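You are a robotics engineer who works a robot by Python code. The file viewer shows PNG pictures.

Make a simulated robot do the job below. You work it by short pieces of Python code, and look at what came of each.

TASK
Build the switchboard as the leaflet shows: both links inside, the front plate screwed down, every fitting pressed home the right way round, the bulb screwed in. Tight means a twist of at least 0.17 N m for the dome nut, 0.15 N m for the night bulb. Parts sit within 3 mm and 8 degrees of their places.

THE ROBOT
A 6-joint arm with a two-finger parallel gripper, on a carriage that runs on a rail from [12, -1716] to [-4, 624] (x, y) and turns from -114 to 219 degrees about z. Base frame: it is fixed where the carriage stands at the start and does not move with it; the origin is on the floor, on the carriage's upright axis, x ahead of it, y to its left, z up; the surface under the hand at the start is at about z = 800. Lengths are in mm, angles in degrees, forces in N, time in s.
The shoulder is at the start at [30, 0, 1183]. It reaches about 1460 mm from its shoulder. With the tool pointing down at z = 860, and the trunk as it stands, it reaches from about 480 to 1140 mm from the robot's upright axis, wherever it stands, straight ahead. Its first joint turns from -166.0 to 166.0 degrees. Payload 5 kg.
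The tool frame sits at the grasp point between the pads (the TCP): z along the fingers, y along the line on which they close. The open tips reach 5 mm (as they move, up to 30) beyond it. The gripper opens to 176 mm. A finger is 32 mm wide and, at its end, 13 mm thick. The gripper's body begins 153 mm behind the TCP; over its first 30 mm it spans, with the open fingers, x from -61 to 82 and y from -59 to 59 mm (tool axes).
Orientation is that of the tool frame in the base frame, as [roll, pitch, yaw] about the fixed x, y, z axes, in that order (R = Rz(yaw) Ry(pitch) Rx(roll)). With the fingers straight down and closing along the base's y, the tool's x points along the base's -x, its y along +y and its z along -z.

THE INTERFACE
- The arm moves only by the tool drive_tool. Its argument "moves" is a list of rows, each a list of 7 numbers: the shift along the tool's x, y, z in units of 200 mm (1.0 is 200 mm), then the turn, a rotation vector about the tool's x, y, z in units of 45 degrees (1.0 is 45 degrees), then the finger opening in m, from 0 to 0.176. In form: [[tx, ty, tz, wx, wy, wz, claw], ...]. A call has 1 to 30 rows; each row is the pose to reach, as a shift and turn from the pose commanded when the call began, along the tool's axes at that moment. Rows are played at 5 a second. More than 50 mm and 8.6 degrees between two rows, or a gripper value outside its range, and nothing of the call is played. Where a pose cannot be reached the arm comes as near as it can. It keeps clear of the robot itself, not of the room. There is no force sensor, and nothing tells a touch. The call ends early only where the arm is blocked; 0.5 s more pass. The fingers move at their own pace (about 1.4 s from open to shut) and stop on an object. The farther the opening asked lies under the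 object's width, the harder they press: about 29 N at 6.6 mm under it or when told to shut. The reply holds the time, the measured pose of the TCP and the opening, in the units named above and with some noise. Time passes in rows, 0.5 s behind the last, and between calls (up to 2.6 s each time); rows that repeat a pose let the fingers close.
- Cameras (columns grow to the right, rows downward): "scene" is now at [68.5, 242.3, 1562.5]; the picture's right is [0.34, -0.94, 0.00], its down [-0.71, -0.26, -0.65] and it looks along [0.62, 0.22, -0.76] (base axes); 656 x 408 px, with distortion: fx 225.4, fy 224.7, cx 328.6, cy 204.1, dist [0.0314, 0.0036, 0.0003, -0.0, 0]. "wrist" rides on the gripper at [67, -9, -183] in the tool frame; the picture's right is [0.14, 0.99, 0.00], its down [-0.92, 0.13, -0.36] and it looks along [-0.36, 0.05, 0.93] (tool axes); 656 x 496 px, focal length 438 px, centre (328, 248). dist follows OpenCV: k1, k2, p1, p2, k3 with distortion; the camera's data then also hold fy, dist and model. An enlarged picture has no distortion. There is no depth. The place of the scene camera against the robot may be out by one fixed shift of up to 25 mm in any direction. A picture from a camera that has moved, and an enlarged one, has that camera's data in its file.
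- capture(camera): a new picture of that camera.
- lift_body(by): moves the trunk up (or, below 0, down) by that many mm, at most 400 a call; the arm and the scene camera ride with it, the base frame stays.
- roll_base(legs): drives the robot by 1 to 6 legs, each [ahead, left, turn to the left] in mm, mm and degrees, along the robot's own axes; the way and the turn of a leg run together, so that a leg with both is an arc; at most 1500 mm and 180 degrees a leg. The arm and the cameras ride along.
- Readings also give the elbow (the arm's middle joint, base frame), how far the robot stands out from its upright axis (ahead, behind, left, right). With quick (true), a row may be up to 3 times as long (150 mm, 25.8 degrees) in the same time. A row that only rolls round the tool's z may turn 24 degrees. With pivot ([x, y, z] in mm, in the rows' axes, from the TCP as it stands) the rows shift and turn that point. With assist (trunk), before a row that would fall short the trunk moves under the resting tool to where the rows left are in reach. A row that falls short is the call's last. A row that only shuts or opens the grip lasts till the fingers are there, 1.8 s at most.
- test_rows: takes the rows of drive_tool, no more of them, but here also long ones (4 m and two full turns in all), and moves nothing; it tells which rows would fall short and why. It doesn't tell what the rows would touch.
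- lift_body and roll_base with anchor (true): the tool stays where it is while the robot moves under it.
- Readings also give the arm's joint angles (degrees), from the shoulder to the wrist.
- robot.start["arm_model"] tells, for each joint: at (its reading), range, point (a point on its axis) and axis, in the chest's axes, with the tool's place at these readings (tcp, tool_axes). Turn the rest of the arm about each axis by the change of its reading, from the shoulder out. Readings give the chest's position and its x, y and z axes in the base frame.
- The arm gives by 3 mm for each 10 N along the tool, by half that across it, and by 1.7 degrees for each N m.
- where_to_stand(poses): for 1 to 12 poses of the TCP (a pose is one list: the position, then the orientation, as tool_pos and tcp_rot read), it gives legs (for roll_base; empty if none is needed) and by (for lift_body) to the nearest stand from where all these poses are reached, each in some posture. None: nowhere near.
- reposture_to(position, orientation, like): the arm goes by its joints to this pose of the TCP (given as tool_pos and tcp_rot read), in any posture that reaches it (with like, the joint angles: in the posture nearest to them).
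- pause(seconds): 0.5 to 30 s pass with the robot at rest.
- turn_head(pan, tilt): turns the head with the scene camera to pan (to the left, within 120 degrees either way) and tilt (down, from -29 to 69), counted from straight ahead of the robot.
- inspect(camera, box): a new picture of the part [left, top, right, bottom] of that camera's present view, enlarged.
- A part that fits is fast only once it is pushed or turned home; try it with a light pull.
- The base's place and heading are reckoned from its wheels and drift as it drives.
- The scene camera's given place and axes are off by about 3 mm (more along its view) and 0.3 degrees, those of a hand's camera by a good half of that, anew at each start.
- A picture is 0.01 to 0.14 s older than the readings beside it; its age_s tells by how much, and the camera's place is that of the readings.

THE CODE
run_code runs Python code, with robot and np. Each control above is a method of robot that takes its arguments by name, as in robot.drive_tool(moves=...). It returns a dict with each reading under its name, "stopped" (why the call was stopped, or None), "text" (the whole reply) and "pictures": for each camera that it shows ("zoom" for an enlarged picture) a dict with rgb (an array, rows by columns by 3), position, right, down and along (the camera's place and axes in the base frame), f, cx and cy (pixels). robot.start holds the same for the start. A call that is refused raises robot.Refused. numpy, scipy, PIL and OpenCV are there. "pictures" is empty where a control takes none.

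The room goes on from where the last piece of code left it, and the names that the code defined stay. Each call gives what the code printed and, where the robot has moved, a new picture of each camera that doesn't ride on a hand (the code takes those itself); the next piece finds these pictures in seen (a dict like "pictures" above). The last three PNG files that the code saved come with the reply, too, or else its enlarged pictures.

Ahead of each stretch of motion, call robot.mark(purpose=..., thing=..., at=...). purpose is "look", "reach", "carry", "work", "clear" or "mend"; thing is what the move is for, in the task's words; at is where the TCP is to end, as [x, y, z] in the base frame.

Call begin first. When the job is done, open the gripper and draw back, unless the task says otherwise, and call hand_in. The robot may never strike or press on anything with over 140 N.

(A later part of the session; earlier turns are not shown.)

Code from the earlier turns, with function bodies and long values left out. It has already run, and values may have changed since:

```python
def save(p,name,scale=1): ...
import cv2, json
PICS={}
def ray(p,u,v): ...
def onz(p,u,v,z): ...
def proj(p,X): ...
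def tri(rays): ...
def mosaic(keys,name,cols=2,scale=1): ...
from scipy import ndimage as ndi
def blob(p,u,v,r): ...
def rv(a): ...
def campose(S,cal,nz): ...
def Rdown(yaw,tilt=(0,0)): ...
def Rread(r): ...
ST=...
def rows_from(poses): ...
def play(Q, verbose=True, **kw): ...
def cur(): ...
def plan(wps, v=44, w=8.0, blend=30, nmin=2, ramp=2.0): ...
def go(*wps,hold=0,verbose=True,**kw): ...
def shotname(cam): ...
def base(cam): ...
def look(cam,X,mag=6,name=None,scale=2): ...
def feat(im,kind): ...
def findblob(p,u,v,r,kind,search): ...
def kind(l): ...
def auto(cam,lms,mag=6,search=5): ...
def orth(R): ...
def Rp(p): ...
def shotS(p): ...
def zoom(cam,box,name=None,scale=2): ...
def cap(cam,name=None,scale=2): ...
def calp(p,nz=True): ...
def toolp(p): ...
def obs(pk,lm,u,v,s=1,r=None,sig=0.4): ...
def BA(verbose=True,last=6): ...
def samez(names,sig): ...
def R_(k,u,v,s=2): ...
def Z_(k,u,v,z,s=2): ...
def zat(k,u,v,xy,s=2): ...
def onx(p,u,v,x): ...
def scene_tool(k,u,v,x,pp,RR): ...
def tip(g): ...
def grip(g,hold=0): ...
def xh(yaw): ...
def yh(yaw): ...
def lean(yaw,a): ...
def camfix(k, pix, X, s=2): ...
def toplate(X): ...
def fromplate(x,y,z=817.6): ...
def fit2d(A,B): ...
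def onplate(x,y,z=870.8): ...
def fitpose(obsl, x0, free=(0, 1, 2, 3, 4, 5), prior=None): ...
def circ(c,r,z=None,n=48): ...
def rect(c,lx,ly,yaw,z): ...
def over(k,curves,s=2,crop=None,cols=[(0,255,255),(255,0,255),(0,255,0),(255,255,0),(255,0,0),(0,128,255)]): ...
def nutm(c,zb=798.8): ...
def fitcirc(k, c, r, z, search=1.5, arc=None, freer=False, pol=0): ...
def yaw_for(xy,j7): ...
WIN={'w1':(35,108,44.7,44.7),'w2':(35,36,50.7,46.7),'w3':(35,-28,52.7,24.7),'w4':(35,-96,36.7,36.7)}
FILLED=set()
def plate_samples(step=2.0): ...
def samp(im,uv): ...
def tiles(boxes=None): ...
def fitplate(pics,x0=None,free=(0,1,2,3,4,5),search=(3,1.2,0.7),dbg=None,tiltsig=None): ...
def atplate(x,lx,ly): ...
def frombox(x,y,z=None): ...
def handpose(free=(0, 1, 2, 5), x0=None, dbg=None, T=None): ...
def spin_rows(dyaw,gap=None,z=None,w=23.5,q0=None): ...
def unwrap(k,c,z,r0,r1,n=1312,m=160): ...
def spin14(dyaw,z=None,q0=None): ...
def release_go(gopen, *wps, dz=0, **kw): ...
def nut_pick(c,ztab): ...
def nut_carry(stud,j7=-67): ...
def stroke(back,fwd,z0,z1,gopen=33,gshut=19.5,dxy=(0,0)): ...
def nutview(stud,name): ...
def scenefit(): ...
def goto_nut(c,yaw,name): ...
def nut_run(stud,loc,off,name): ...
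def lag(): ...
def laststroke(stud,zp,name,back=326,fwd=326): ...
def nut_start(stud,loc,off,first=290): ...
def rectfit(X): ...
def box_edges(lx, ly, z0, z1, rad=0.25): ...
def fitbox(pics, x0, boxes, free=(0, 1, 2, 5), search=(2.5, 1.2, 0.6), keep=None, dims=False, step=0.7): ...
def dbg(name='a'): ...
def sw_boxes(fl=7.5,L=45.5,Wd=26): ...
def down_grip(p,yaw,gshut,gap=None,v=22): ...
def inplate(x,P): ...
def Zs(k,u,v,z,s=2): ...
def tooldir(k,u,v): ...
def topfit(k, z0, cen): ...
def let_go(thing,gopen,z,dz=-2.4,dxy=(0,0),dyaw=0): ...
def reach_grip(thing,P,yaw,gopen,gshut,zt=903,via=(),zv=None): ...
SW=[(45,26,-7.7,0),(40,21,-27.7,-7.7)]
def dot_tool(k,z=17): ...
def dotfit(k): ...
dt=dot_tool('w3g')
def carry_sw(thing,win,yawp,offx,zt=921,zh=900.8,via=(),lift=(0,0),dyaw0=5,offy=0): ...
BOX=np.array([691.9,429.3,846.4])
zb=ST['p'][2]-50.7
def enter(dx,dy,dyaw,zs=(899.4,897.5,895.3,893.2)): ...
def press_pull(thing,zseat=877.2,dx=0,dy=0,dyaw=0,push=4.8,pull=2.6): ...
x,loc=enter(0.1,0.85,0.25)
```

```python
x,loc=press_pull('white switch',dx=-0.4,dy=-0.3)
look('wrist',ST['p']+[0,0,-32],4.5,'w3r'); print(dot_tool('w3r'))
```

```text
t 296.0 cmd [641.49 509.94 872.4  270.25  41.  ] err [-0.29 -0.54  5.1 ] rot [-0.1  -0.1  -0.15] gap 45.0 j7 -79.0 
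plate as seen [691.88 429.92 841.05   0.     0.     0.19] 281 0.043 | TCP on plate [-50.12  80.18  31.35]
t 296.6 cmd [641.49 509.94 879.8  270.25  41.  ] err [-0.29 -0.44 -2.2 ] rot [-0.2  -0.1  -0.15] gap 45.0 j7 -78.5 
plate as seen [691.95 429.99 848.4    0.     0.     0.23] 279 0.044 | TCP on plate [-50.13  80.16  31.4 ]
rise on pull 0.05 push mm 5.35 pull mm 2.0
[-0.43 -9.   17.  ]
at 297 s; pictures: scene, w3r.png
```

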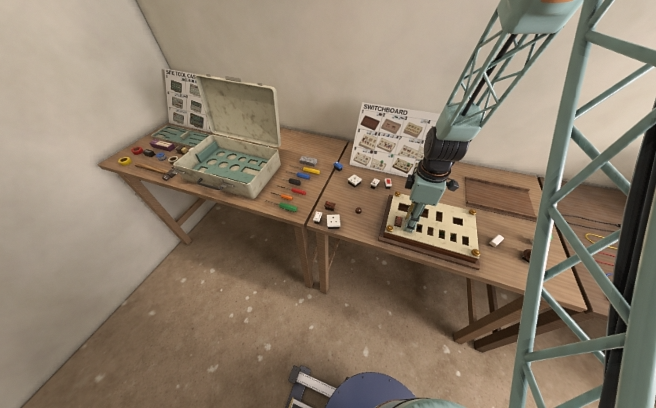

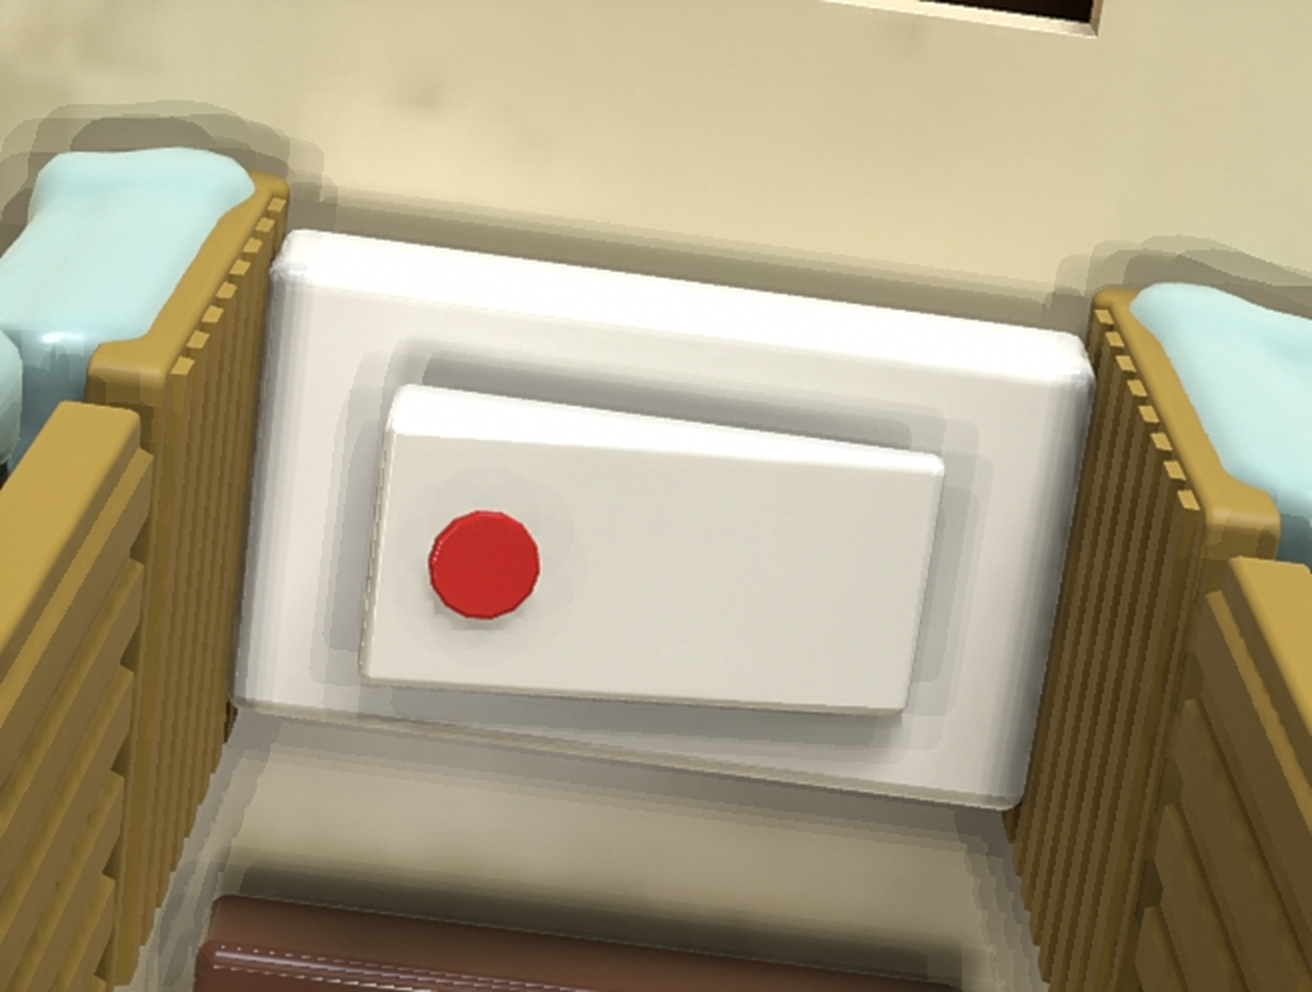

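```python
let_go('white switch',55,901,dz=-2.2)
look('scene',[860,684,820],6,'Sw1'); print(fitbox(['Sw1'],[859.6,683.6,826.6,0,0,167],SW,free=(0,1,5)))
reach_grip('white switch',[860.0,683.7,849.5],257.3,57,41,zt=904)
look('wrist',ST['p']+[0,0,-32],4.5,'w1g'); dt=dot_tool('w1g'); print(dt)
```

```text
t 298.4 cmd [641.49 509.94 901.   270.25  55.  ] err [-0.39  0.26  0.8 ] rot [-0.   -0.   -0.05] gap 55.0 j7 -79.6 
(array([859.31, 683.01, 826.6 ,   0.  ,   0.  , 166.97]), 237, 0.301)
t 301.9 cmd [860.  683.7 849.5 257.3  41. ] err [-0.4  0.3  0.8] rot [0.02 0.1  0.2 ] gap 45.4 j7 -58.5 
[-0.09  9.06 17.  ]
at 302 s; pictures: scene, Sw1.png, w1g.png
```

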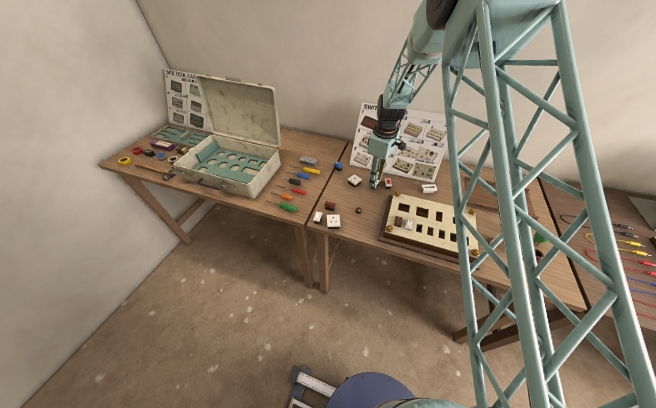

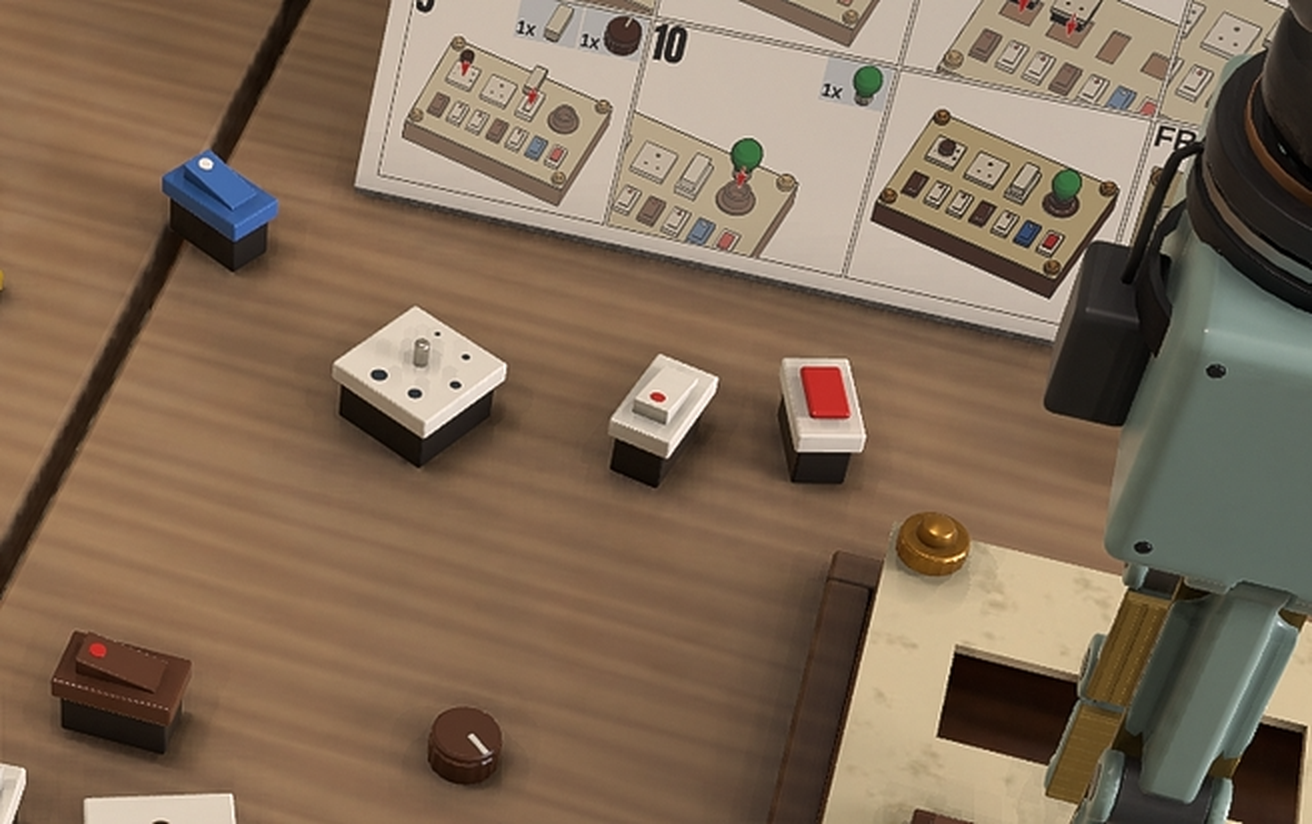

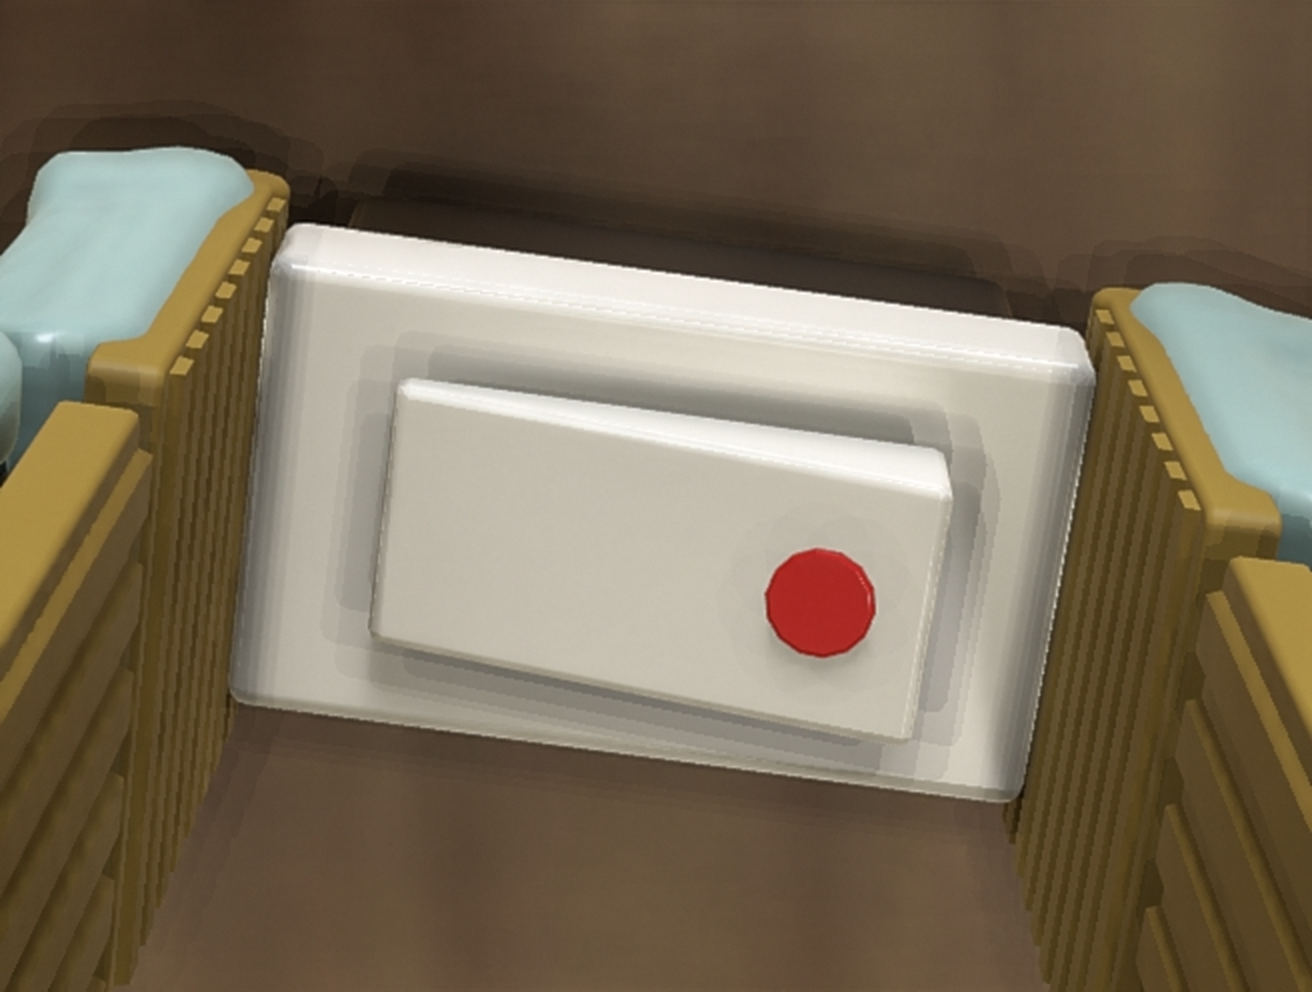

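```python
BOX=np.array([691.6,429.6,846.4])
carry_sw('white switch','s3',90.0,dt[0]+0.6)
x,loc=handpose()
look('wrist',ST['p']+[0,0,-32],4.5,'w1p'); dt=dot_tool('w1p'); print(dt)
def swerr(win,x,loc,offx):
    yaw=ST['yaw']-x[5]; cen=loc[:2]+offx*xh(yaw)[:2]; e=np.array(WIN[win][:2])-cen; ey=(-yaw+45)%90-45
    print('correction',e,'yaw',ey); return e[0],e[1],ey
E=swerr('s3',x,loc,dt[0]+0.6)
```

```text
t 307.1 cmd [641.54 469.02 900.8   90.    41.  ] err [ 1.16 -1.42 -0.2 ] rot [-0.2  0.4  0.2] gap 45.4 j7 97.2 
plate as seen [691.38 429.94 847.35   0.     0.    -0.15] 431 0.065 | TCP on plate [-49.94  38.95  53.45]
[-0.06  9.06 17.  ]
correction [-0.06  0.51] yaw -0.15014863340530837
at 307 s; pictures: scene, w1p.png
```

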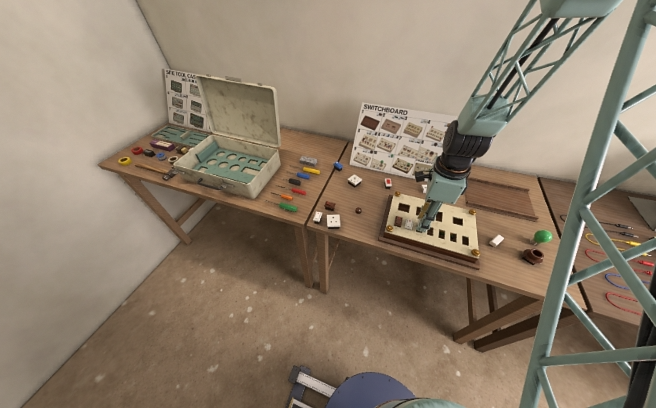

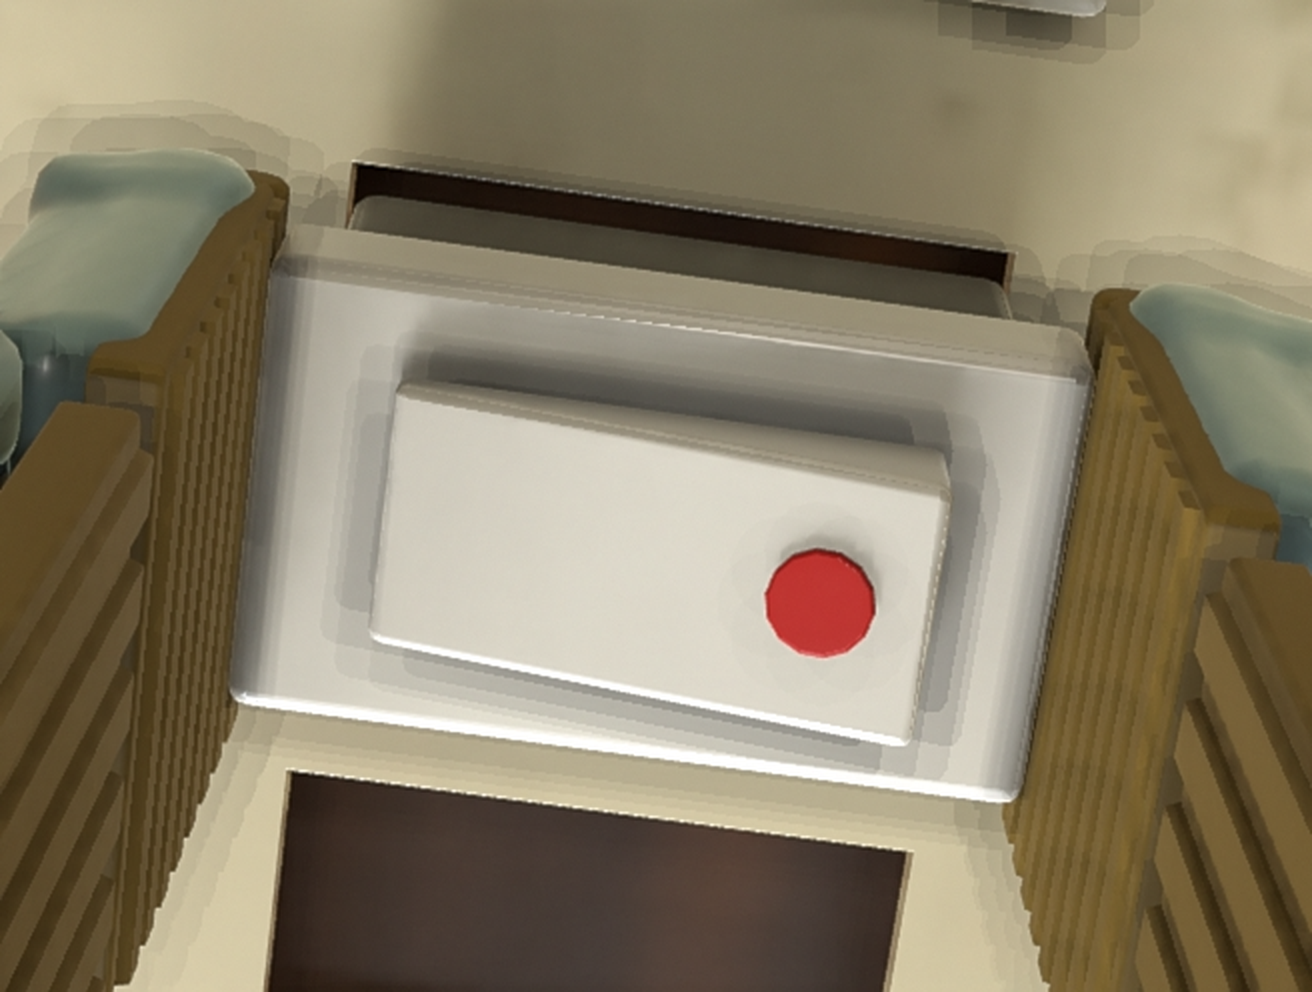

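```python
look('scene',[720,110,830],6,'S307r'); look('scene',[900,440,820],6,'S307fb')
x,loc=enter(0,0.45,-0.1)
print(dot_tool(look('wrist',ST['p']+[0,0,-32],4.5,'w1q') and 'w1q'))
if loc[2]<48.3:
    E=swerr('s3',x,loc,dt[0]+0.6)
    x,loc=press_pull('white switch',dx=E[0]*0.7,dy=E[1]*0.7)
    look('wrist',ST['p']+[0,0,-32],4.5,'w1r'); print(dot_tool('w1r'))
save(PICS['S307r'],'a.png',2)
```

```text
t 308.1 cmd [641.54 469.47 893.2   89.9   41.  ] err [0.36 1.43 1.5 ] rot [-0.2 -0.1  0.2] gap 45.4 j7 97.6 
plate as seen [691.33 429.2  845.59   0.     0.    -0.15] 406 0.052 | TCP on plate [-49.89  40.14  47.61]
[-0.04  9.05 17.  ]
correction [-0.11 -0.68] yaw -0.052044149464720135
t 309.5 cmd [641.47 468.99 872.4   89.9   41.  ] err [-0.17 -0.09  7.9 ] rot [-0.1 -0.1  0.4] gap 45.4 j7 97.1 
plate as seen [691.31 429.01 840.38   0.     0.    -0.14] 390 0.063 | TCP on plate [-49.95  39.86  32.02]
t 310.1 cmd [641.47 468.99 879.8   89.9   41.  ] err [-0.17 -0.09  0.5 ] rot [-0.1 -0.1  0.4] gap 44.8 j7 97.1 
plate as seen [691.32 429.01 847.77   0.     0.    -0.15] 389 0.063 | TCP on plate [-49.95  39.85  32.03]
rise on pull 0.01 push mm 6.02 pull mm 1.37
[-0.1   9.07 17.  ]
at 310 s; pictures: scene, w1q.png, w1r.png, a.png
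```

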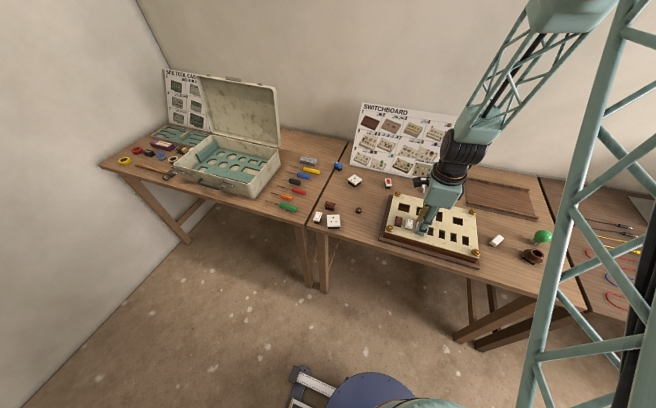

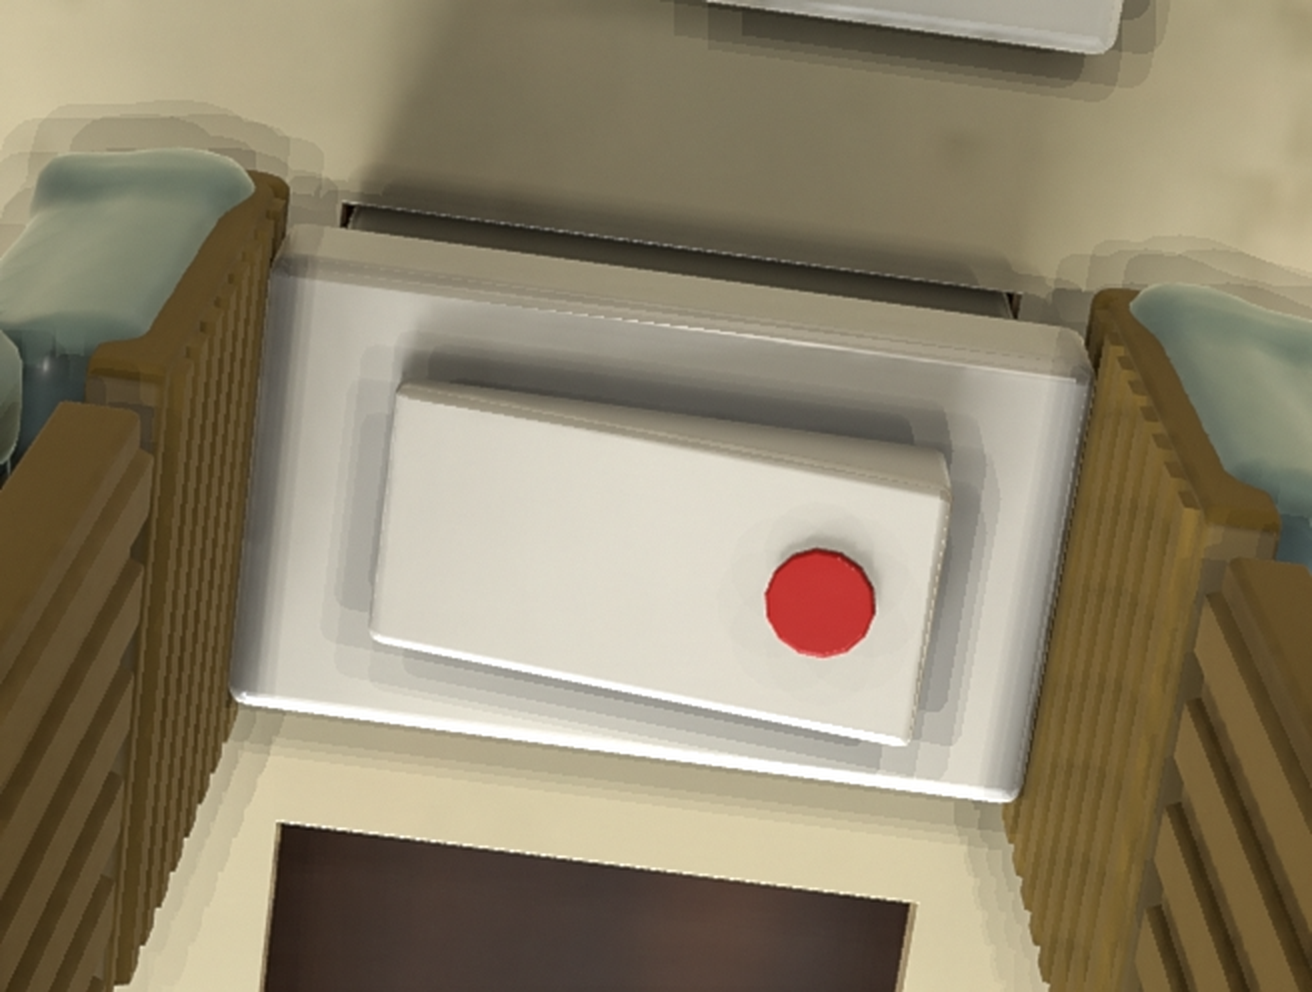

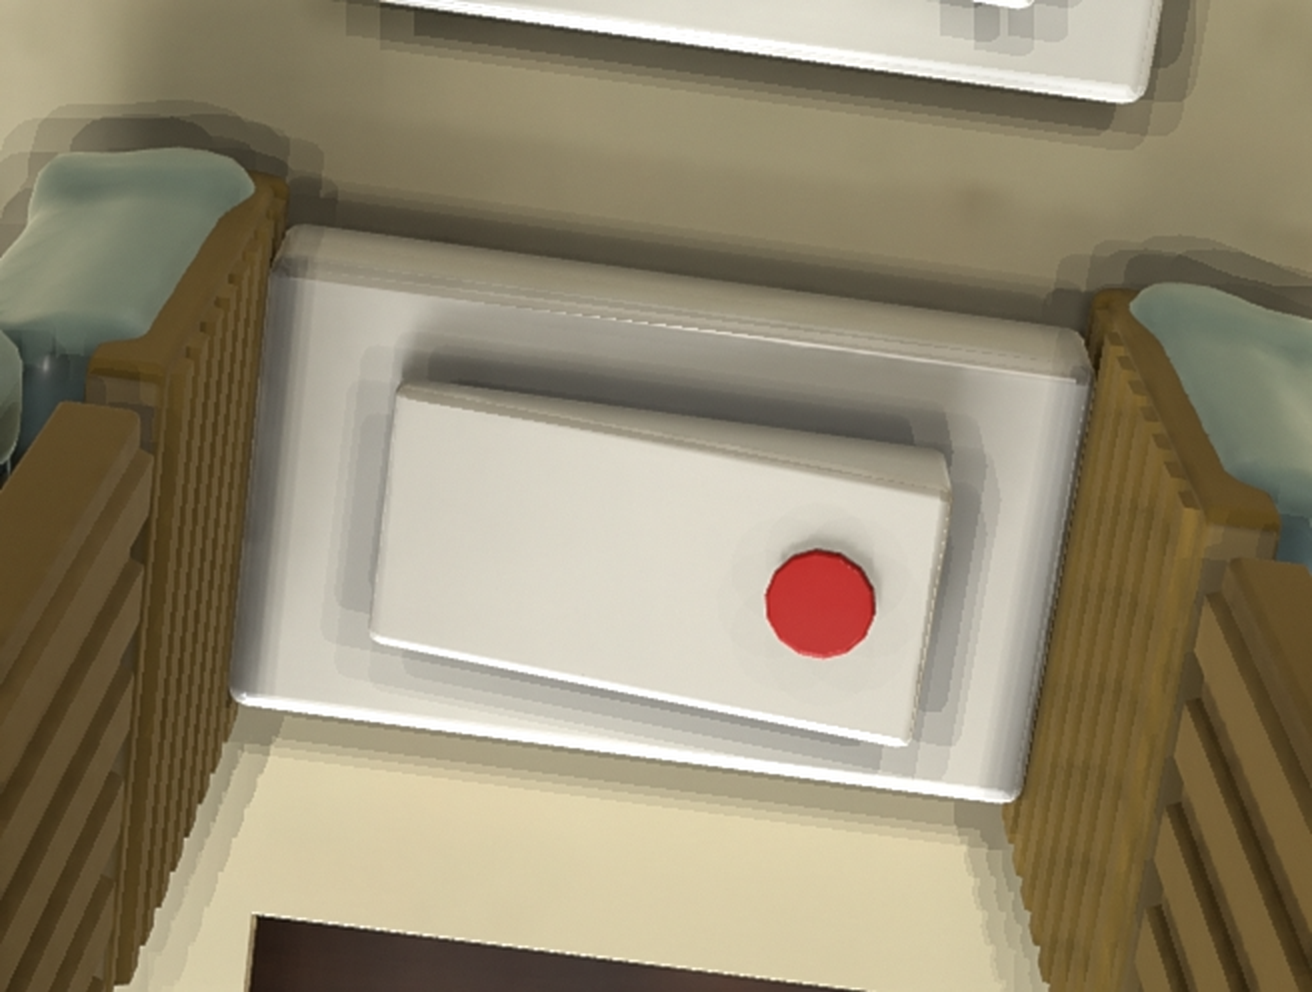

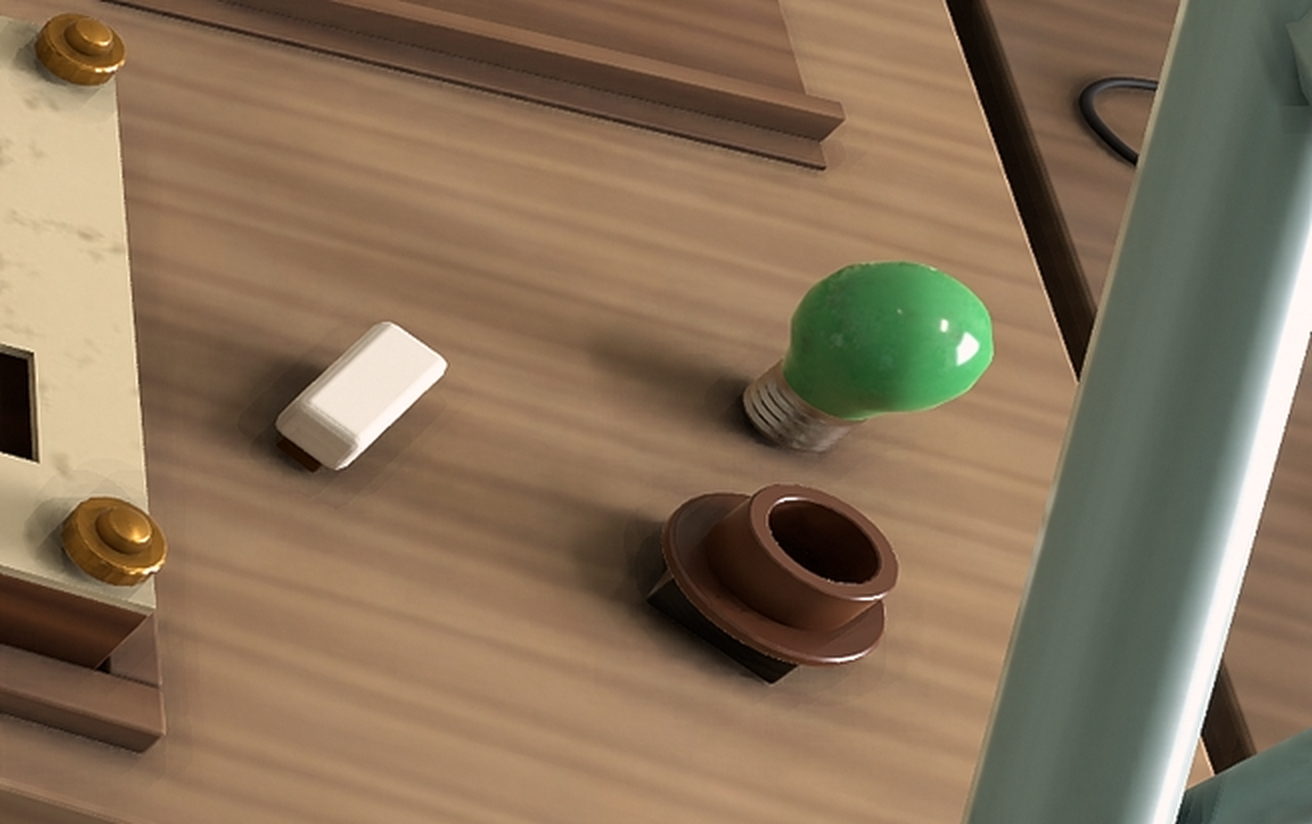

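```python
let_go('white switch',55,901,dz=-1.5)
look('scene',[640,830,820],6,'Sbr1'); print(fitbox(['Sbr1'],[655.6,834.4,826.6,0,0,91],SW,free=(0,1,5))); print(fitbox(['Sbr1'],[578.7,860.8,826.6,0,0,6.5],SW,free=(0,1,5)))
reach_grip('brown switch',[655.6,834.4,849.4],181.2,57,41,zt=904)
look('wrist',ST['p']+[0,0,-32],4.5,'br1g'); dt=dot_tool('br1g'); print(dt)
look('scene',frombox(-50,70),6,'Ssw');
s=scenefit()[0]; print(s)
for w_ in ('s1','s2','s3'):
    P=atplate(s,*WIN[w_][:2]); r=fitbox(['Ssw'],[P[0],P[1],P[2]+8,0,0,0],[SW[0]],free=(1,2),search=(1.5,0.8)); print(w_,r[0][:3]-P,r[1:])
```

```text
t 311.7 cmd [641.47 468.99 901.    89.9   55.  ] err [0.43 0.11 0.7 ] rot [-0.1 -0.2  0.4] gap 55.2 j7 97.0 
(array([655.33, 834.66, 826.6 ,   0.  ,   0.  ,  90.88]), 209, 0.072)
(array([578.57, 861.42, 826.6 ,   0.  ,   0.  ,   6.08]), 200, 0.263)
t 316.2 cmd [655.6 834.4 849.4 181.2  41. ] err [ 0.5 -0.2  1.3] rot [-0.1 -0.2 -0.1] gap 44.9 j7 34.2 
[-0.82  9.05 17.  ]
[692.08 428.94 846.75   0.     0.     0.1 ]
s1 [ 0.   -0.24  8.56] (146, 0.092)
s2 [ 0.   -0.71  7.31] (86, 0.243)
s3 [ 0.   -0.15  8.67] (77, 0.04)
at 316 s; pictures: scene, Sbr1.png, br1g.png, Ssw.png
```

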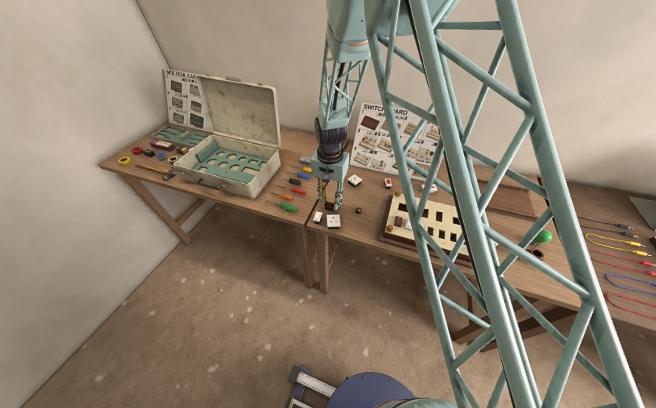

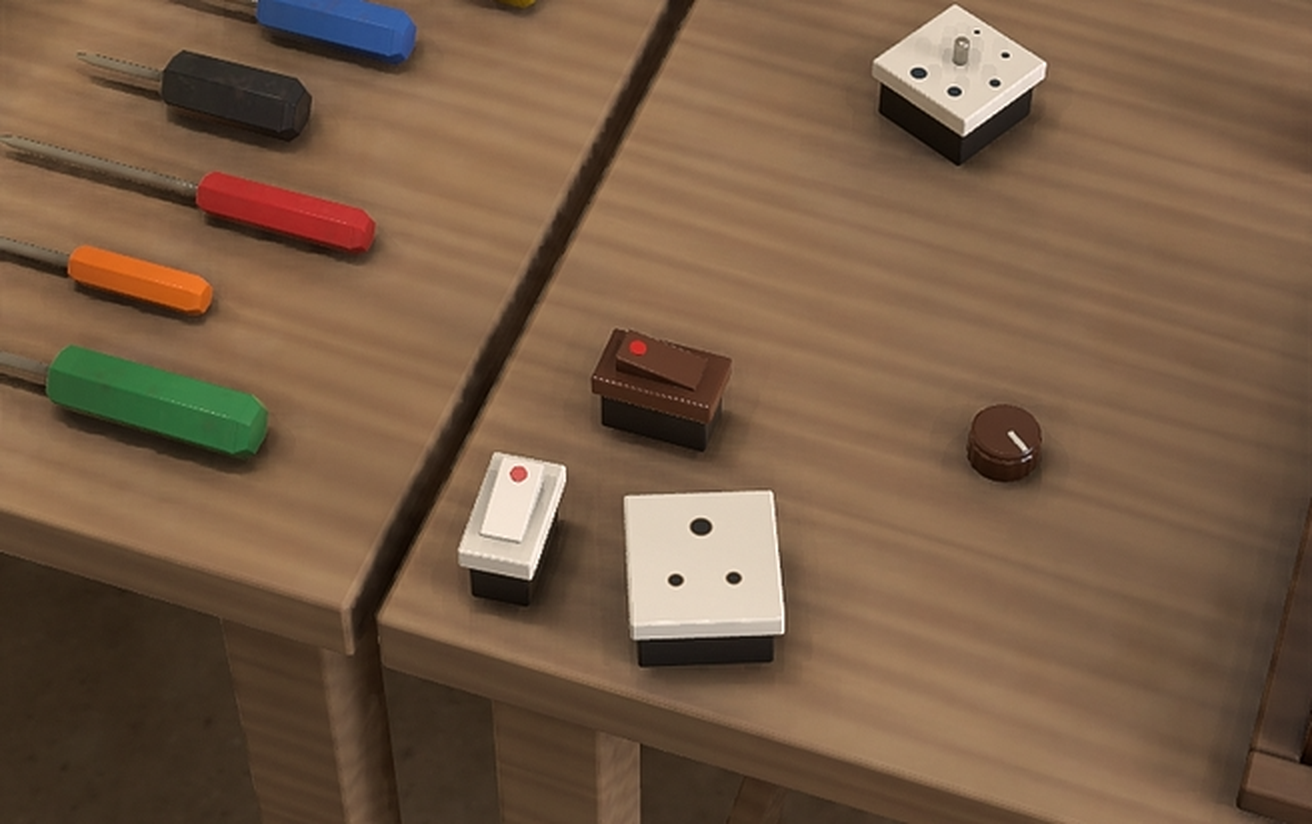

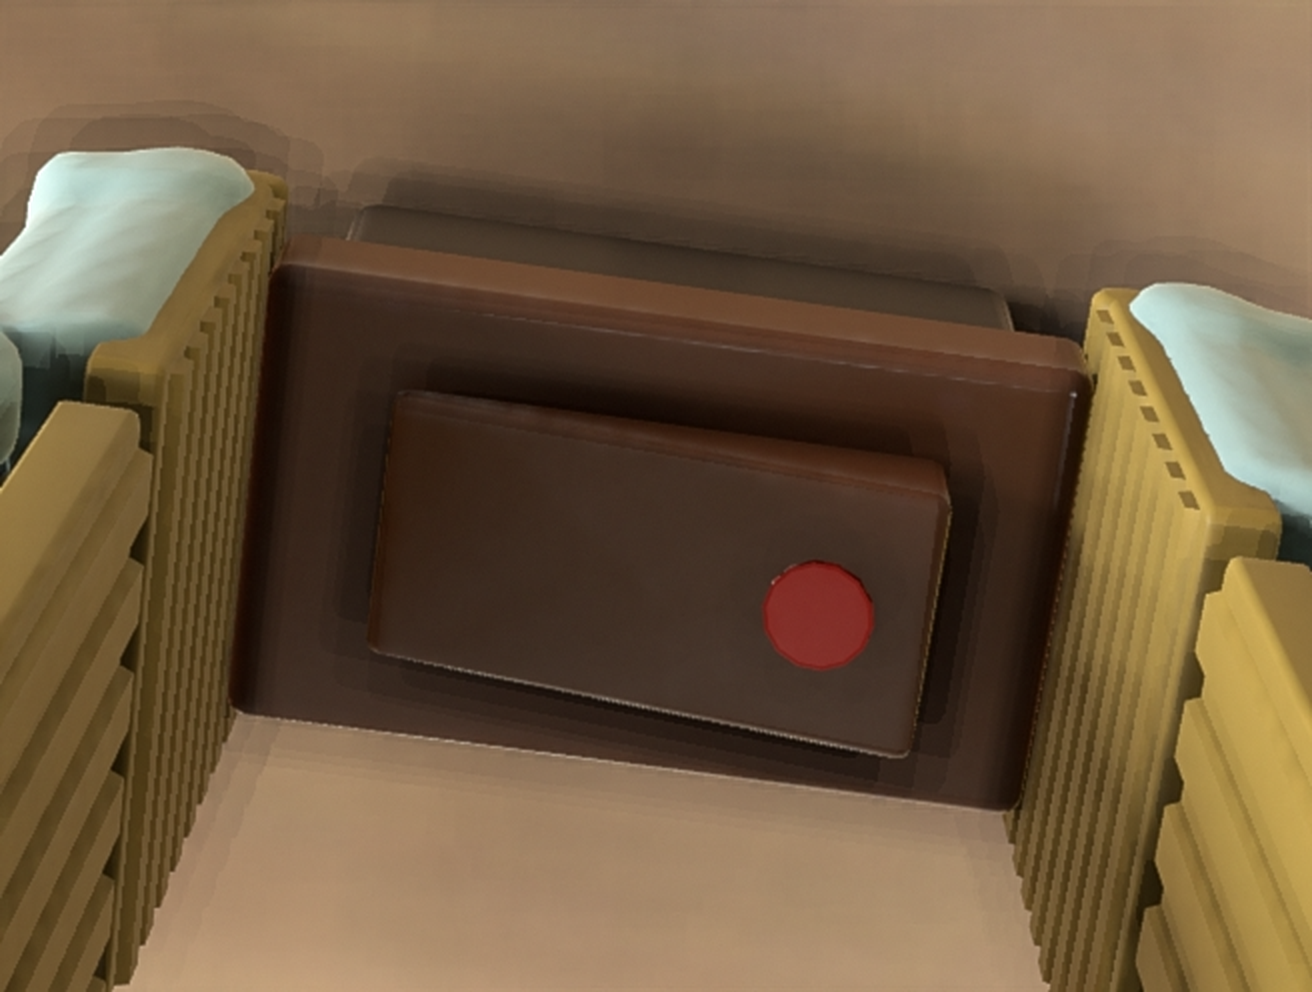

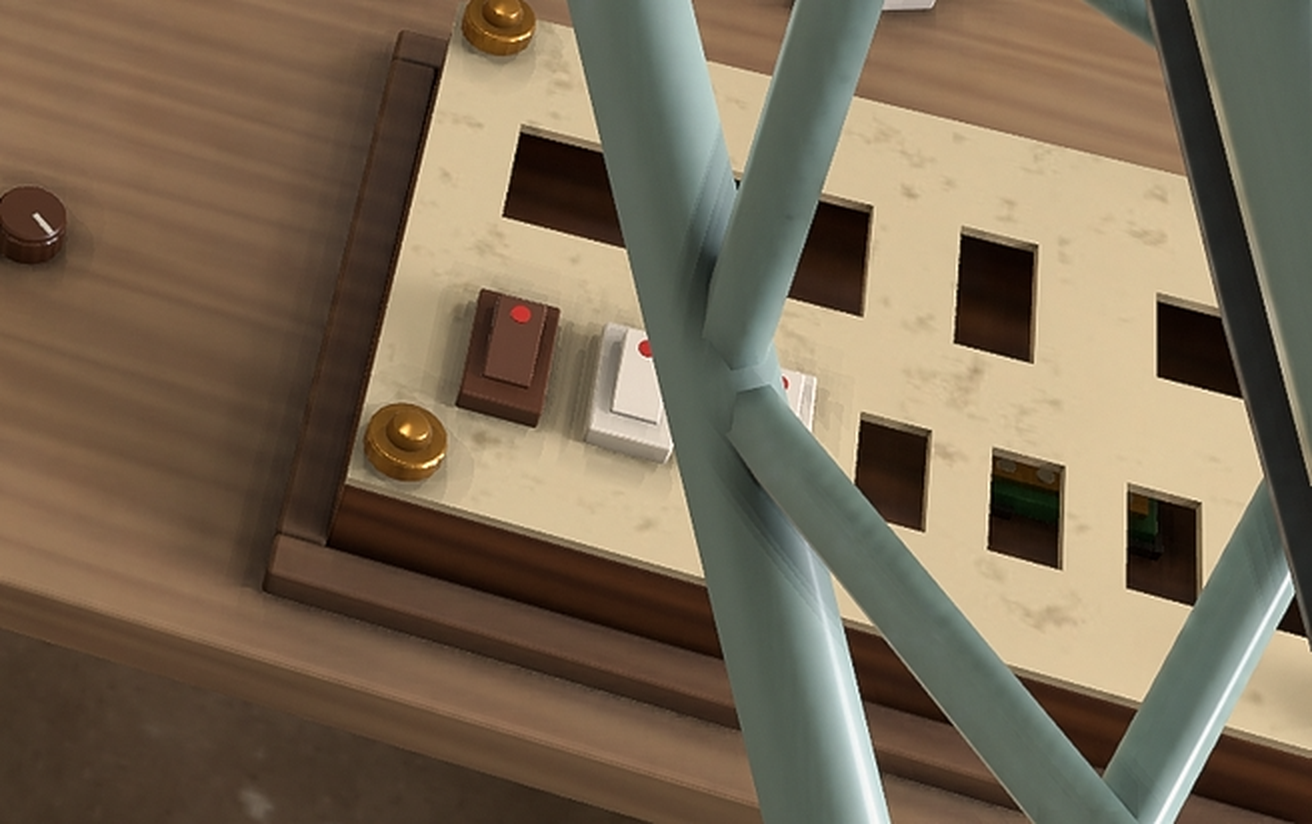

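```python
BOX=np.array([691.5,429.4,846.4])
carry_sw('brown switch','s4',90.0,dt[0]+0.5,zt=922,zh=901.2)
x,loc=handpose()
look('wrist',ST['p']+[0,0,-32],4.5,'br1p'); dt=dot_tool('br1p'); print(dt)
E=swerr('s4',x,loc,dt[0]+0.5)
look('scene',frombox(-50,70),6,'Ssw');
s=scenefit()[0]; print(s)
for w_ in ('s1','s2','s3'):
    P=atplate(s,*WIN[w_][:2]); r=fitbox(['Ssw'],[P[0],P[1],P[2]+8,0,0,0],[SW[0]],free=(1,2),search=(1.5,0.8)); print(w_,r[0][:3]-P,r[1:])
```

```text
t 319.5 cmd [641.5  429.65 901.2   90.    41.  ] err [ 1.1  -0.35  1.6 ] rot [-0.3  0.2 -0. ] gap 44.7 j7 94.3 
plate as seen [691.78 429.59 846.86   0.     0.    -0.03] 462 0.084 | TCP on plate [-50.28   0.03  54.34]
[-0.75  9.03 17.  ]
correction [0.28 0.22] yaw -0.02920621152527758
[692.16 428.93 846.79   0.     0.     0.11]
s1 [ 0.   -0.21  8.55] (174, 0.125)
s2 [ 0.   -0.18  8.76] (155, 0.084)
s3 [ 0.   -0.44  7.39] (91, 0.034)
at 319 s; pictures: scene, br1p.png, Ssw.png
```

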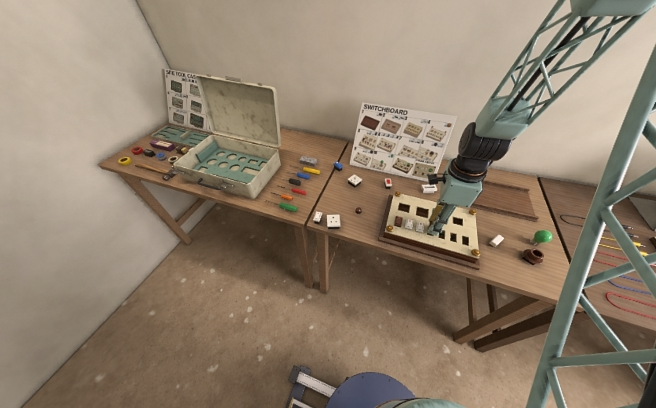

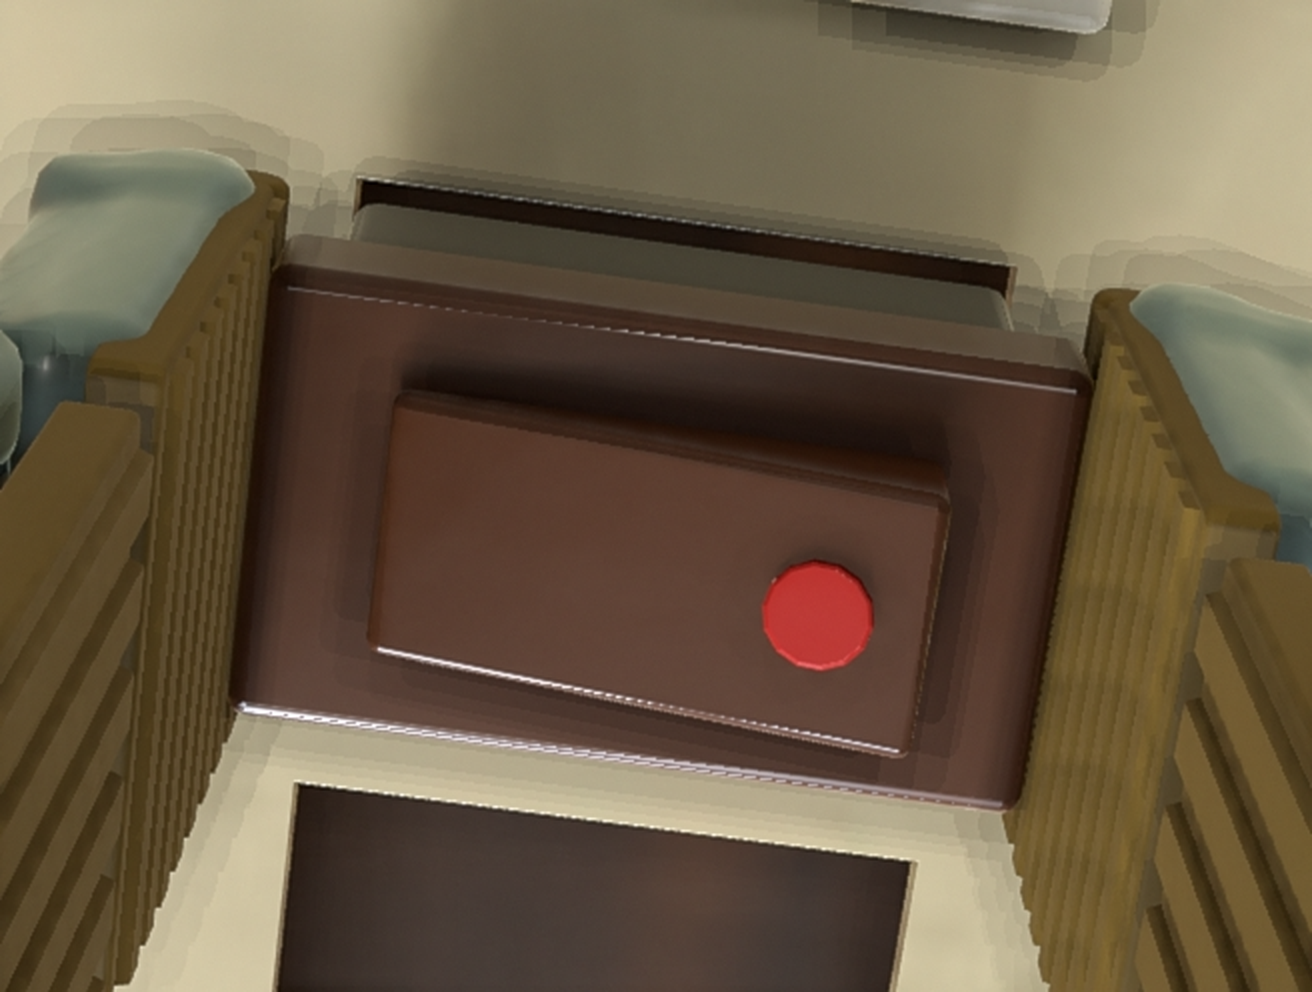

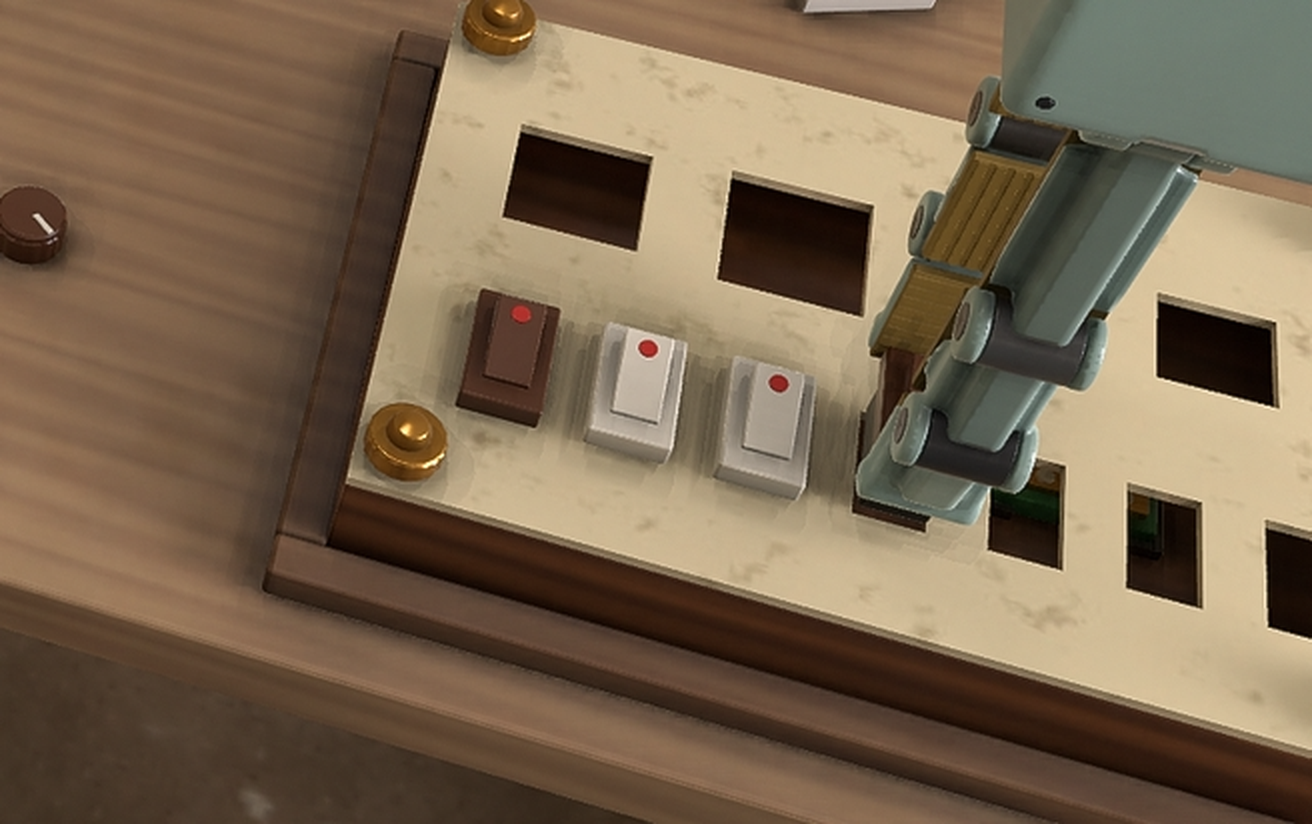

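```python
def dots_scene(k,s,wins):
    p=PICS[k]; im=np.asarray(p['rgb']).astype(np.float32); q=calp(p,False)
    for w_ in wins:
        P=atplate(s,WIN[w_][0]+9,WIN[w_][1])+[0,0,15]; u,v=proj(q,P)[0]; u0,v0=int(u)-9,int(v)-9; sub=im[v0:v0+19,u0:u0+19]
        r=sub[...,0]-sub[...,1] if w_!='s6' else sub[...,0]
        wgt=np.clip((r-np.median(r))/(r.max()-np.median(r))*1.6-0.3,0,1); cy,cx=ndi.center_of_mass(wgt)
        o,d=ray(q,u0+cx+0.5,v0+cy+0.5); a=inplate(s,o); b=inplate(s,o+d)-a; t=(WIN[w_][0]+9-a[0])/b[0]; print(w_,a+t*b)
dots_scene('Ssw',s,['s1','s2','s3'])
def finish_sw(thing,win,offx,E,zseat=877.8,key='q'):
    x,loc=enter(E[0]*0.7,E[1]*0.7,E[2]*0.7,zs=(899.8,897.8,895.5,893.2))
    if loc[2]<48.3:
        E=swerr(win,x,loc,offx); return press_pull(thing,zseat=zseat,dx=E[0]*0.6,dy=E[1]*0.6,pull=2.6)
    print('NOT ENTERED')
finish_sw('brown switch','s4',dt[0]+0.5,E)
look('wrist',ST['p']+[0,0,-32],4.5,'br1r'); print(dot_tool('br1r'))
```

```text
s1 [-41.   120.15  16.52]
s2 [-41.    80.12  16.2 ]
s3 [-41.    40.06  16.21]
t 320.5 cmd [641.7  429.8  893.2   89.98  41.  ] err [0.6 0.3 0.4] rot [-0.3   0.1   0.12] gap 44.7 j7 94.1 
plate as seen [692.09 429.56 846.03   0.     0.    -0.1 ] 433 0.054 | TCP on plate [-50.39   0.16  47.17]
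correction [0.39 0.09] yaw -0.07483149172097114
t 321.8 cmd [641.93 429.86 873.    89.98  41.  ] err [ 0.67 -1.16  5.  ] rot [-0.3   0.1   0.12] gap 44.8 j7 94.1 
plate as seen [691.92 429.54 841.4    0.     0.    -0.09] 414 0.04 | TCP on plate [-49.99   0.23  31.6 ]
t 322.5 cmd [641.93 429.86 880.4   89.98  41.  ] err [ 0.67 -1.16 -2.4 ] rot [-0.3   0.1   0.12] gap 45.0 j7 94.1 
plate as seen [691.94 429.55 848.77   0.     0.    -0.09] 416 0.041 | TCP on plate [-50.     0.22  31.63]
rise on pull 0.02 push mm 5.0 pull mm 2.37
[-0.81  9.04 17.  ]
at 323 s; pictures: scene, br1r.png
```

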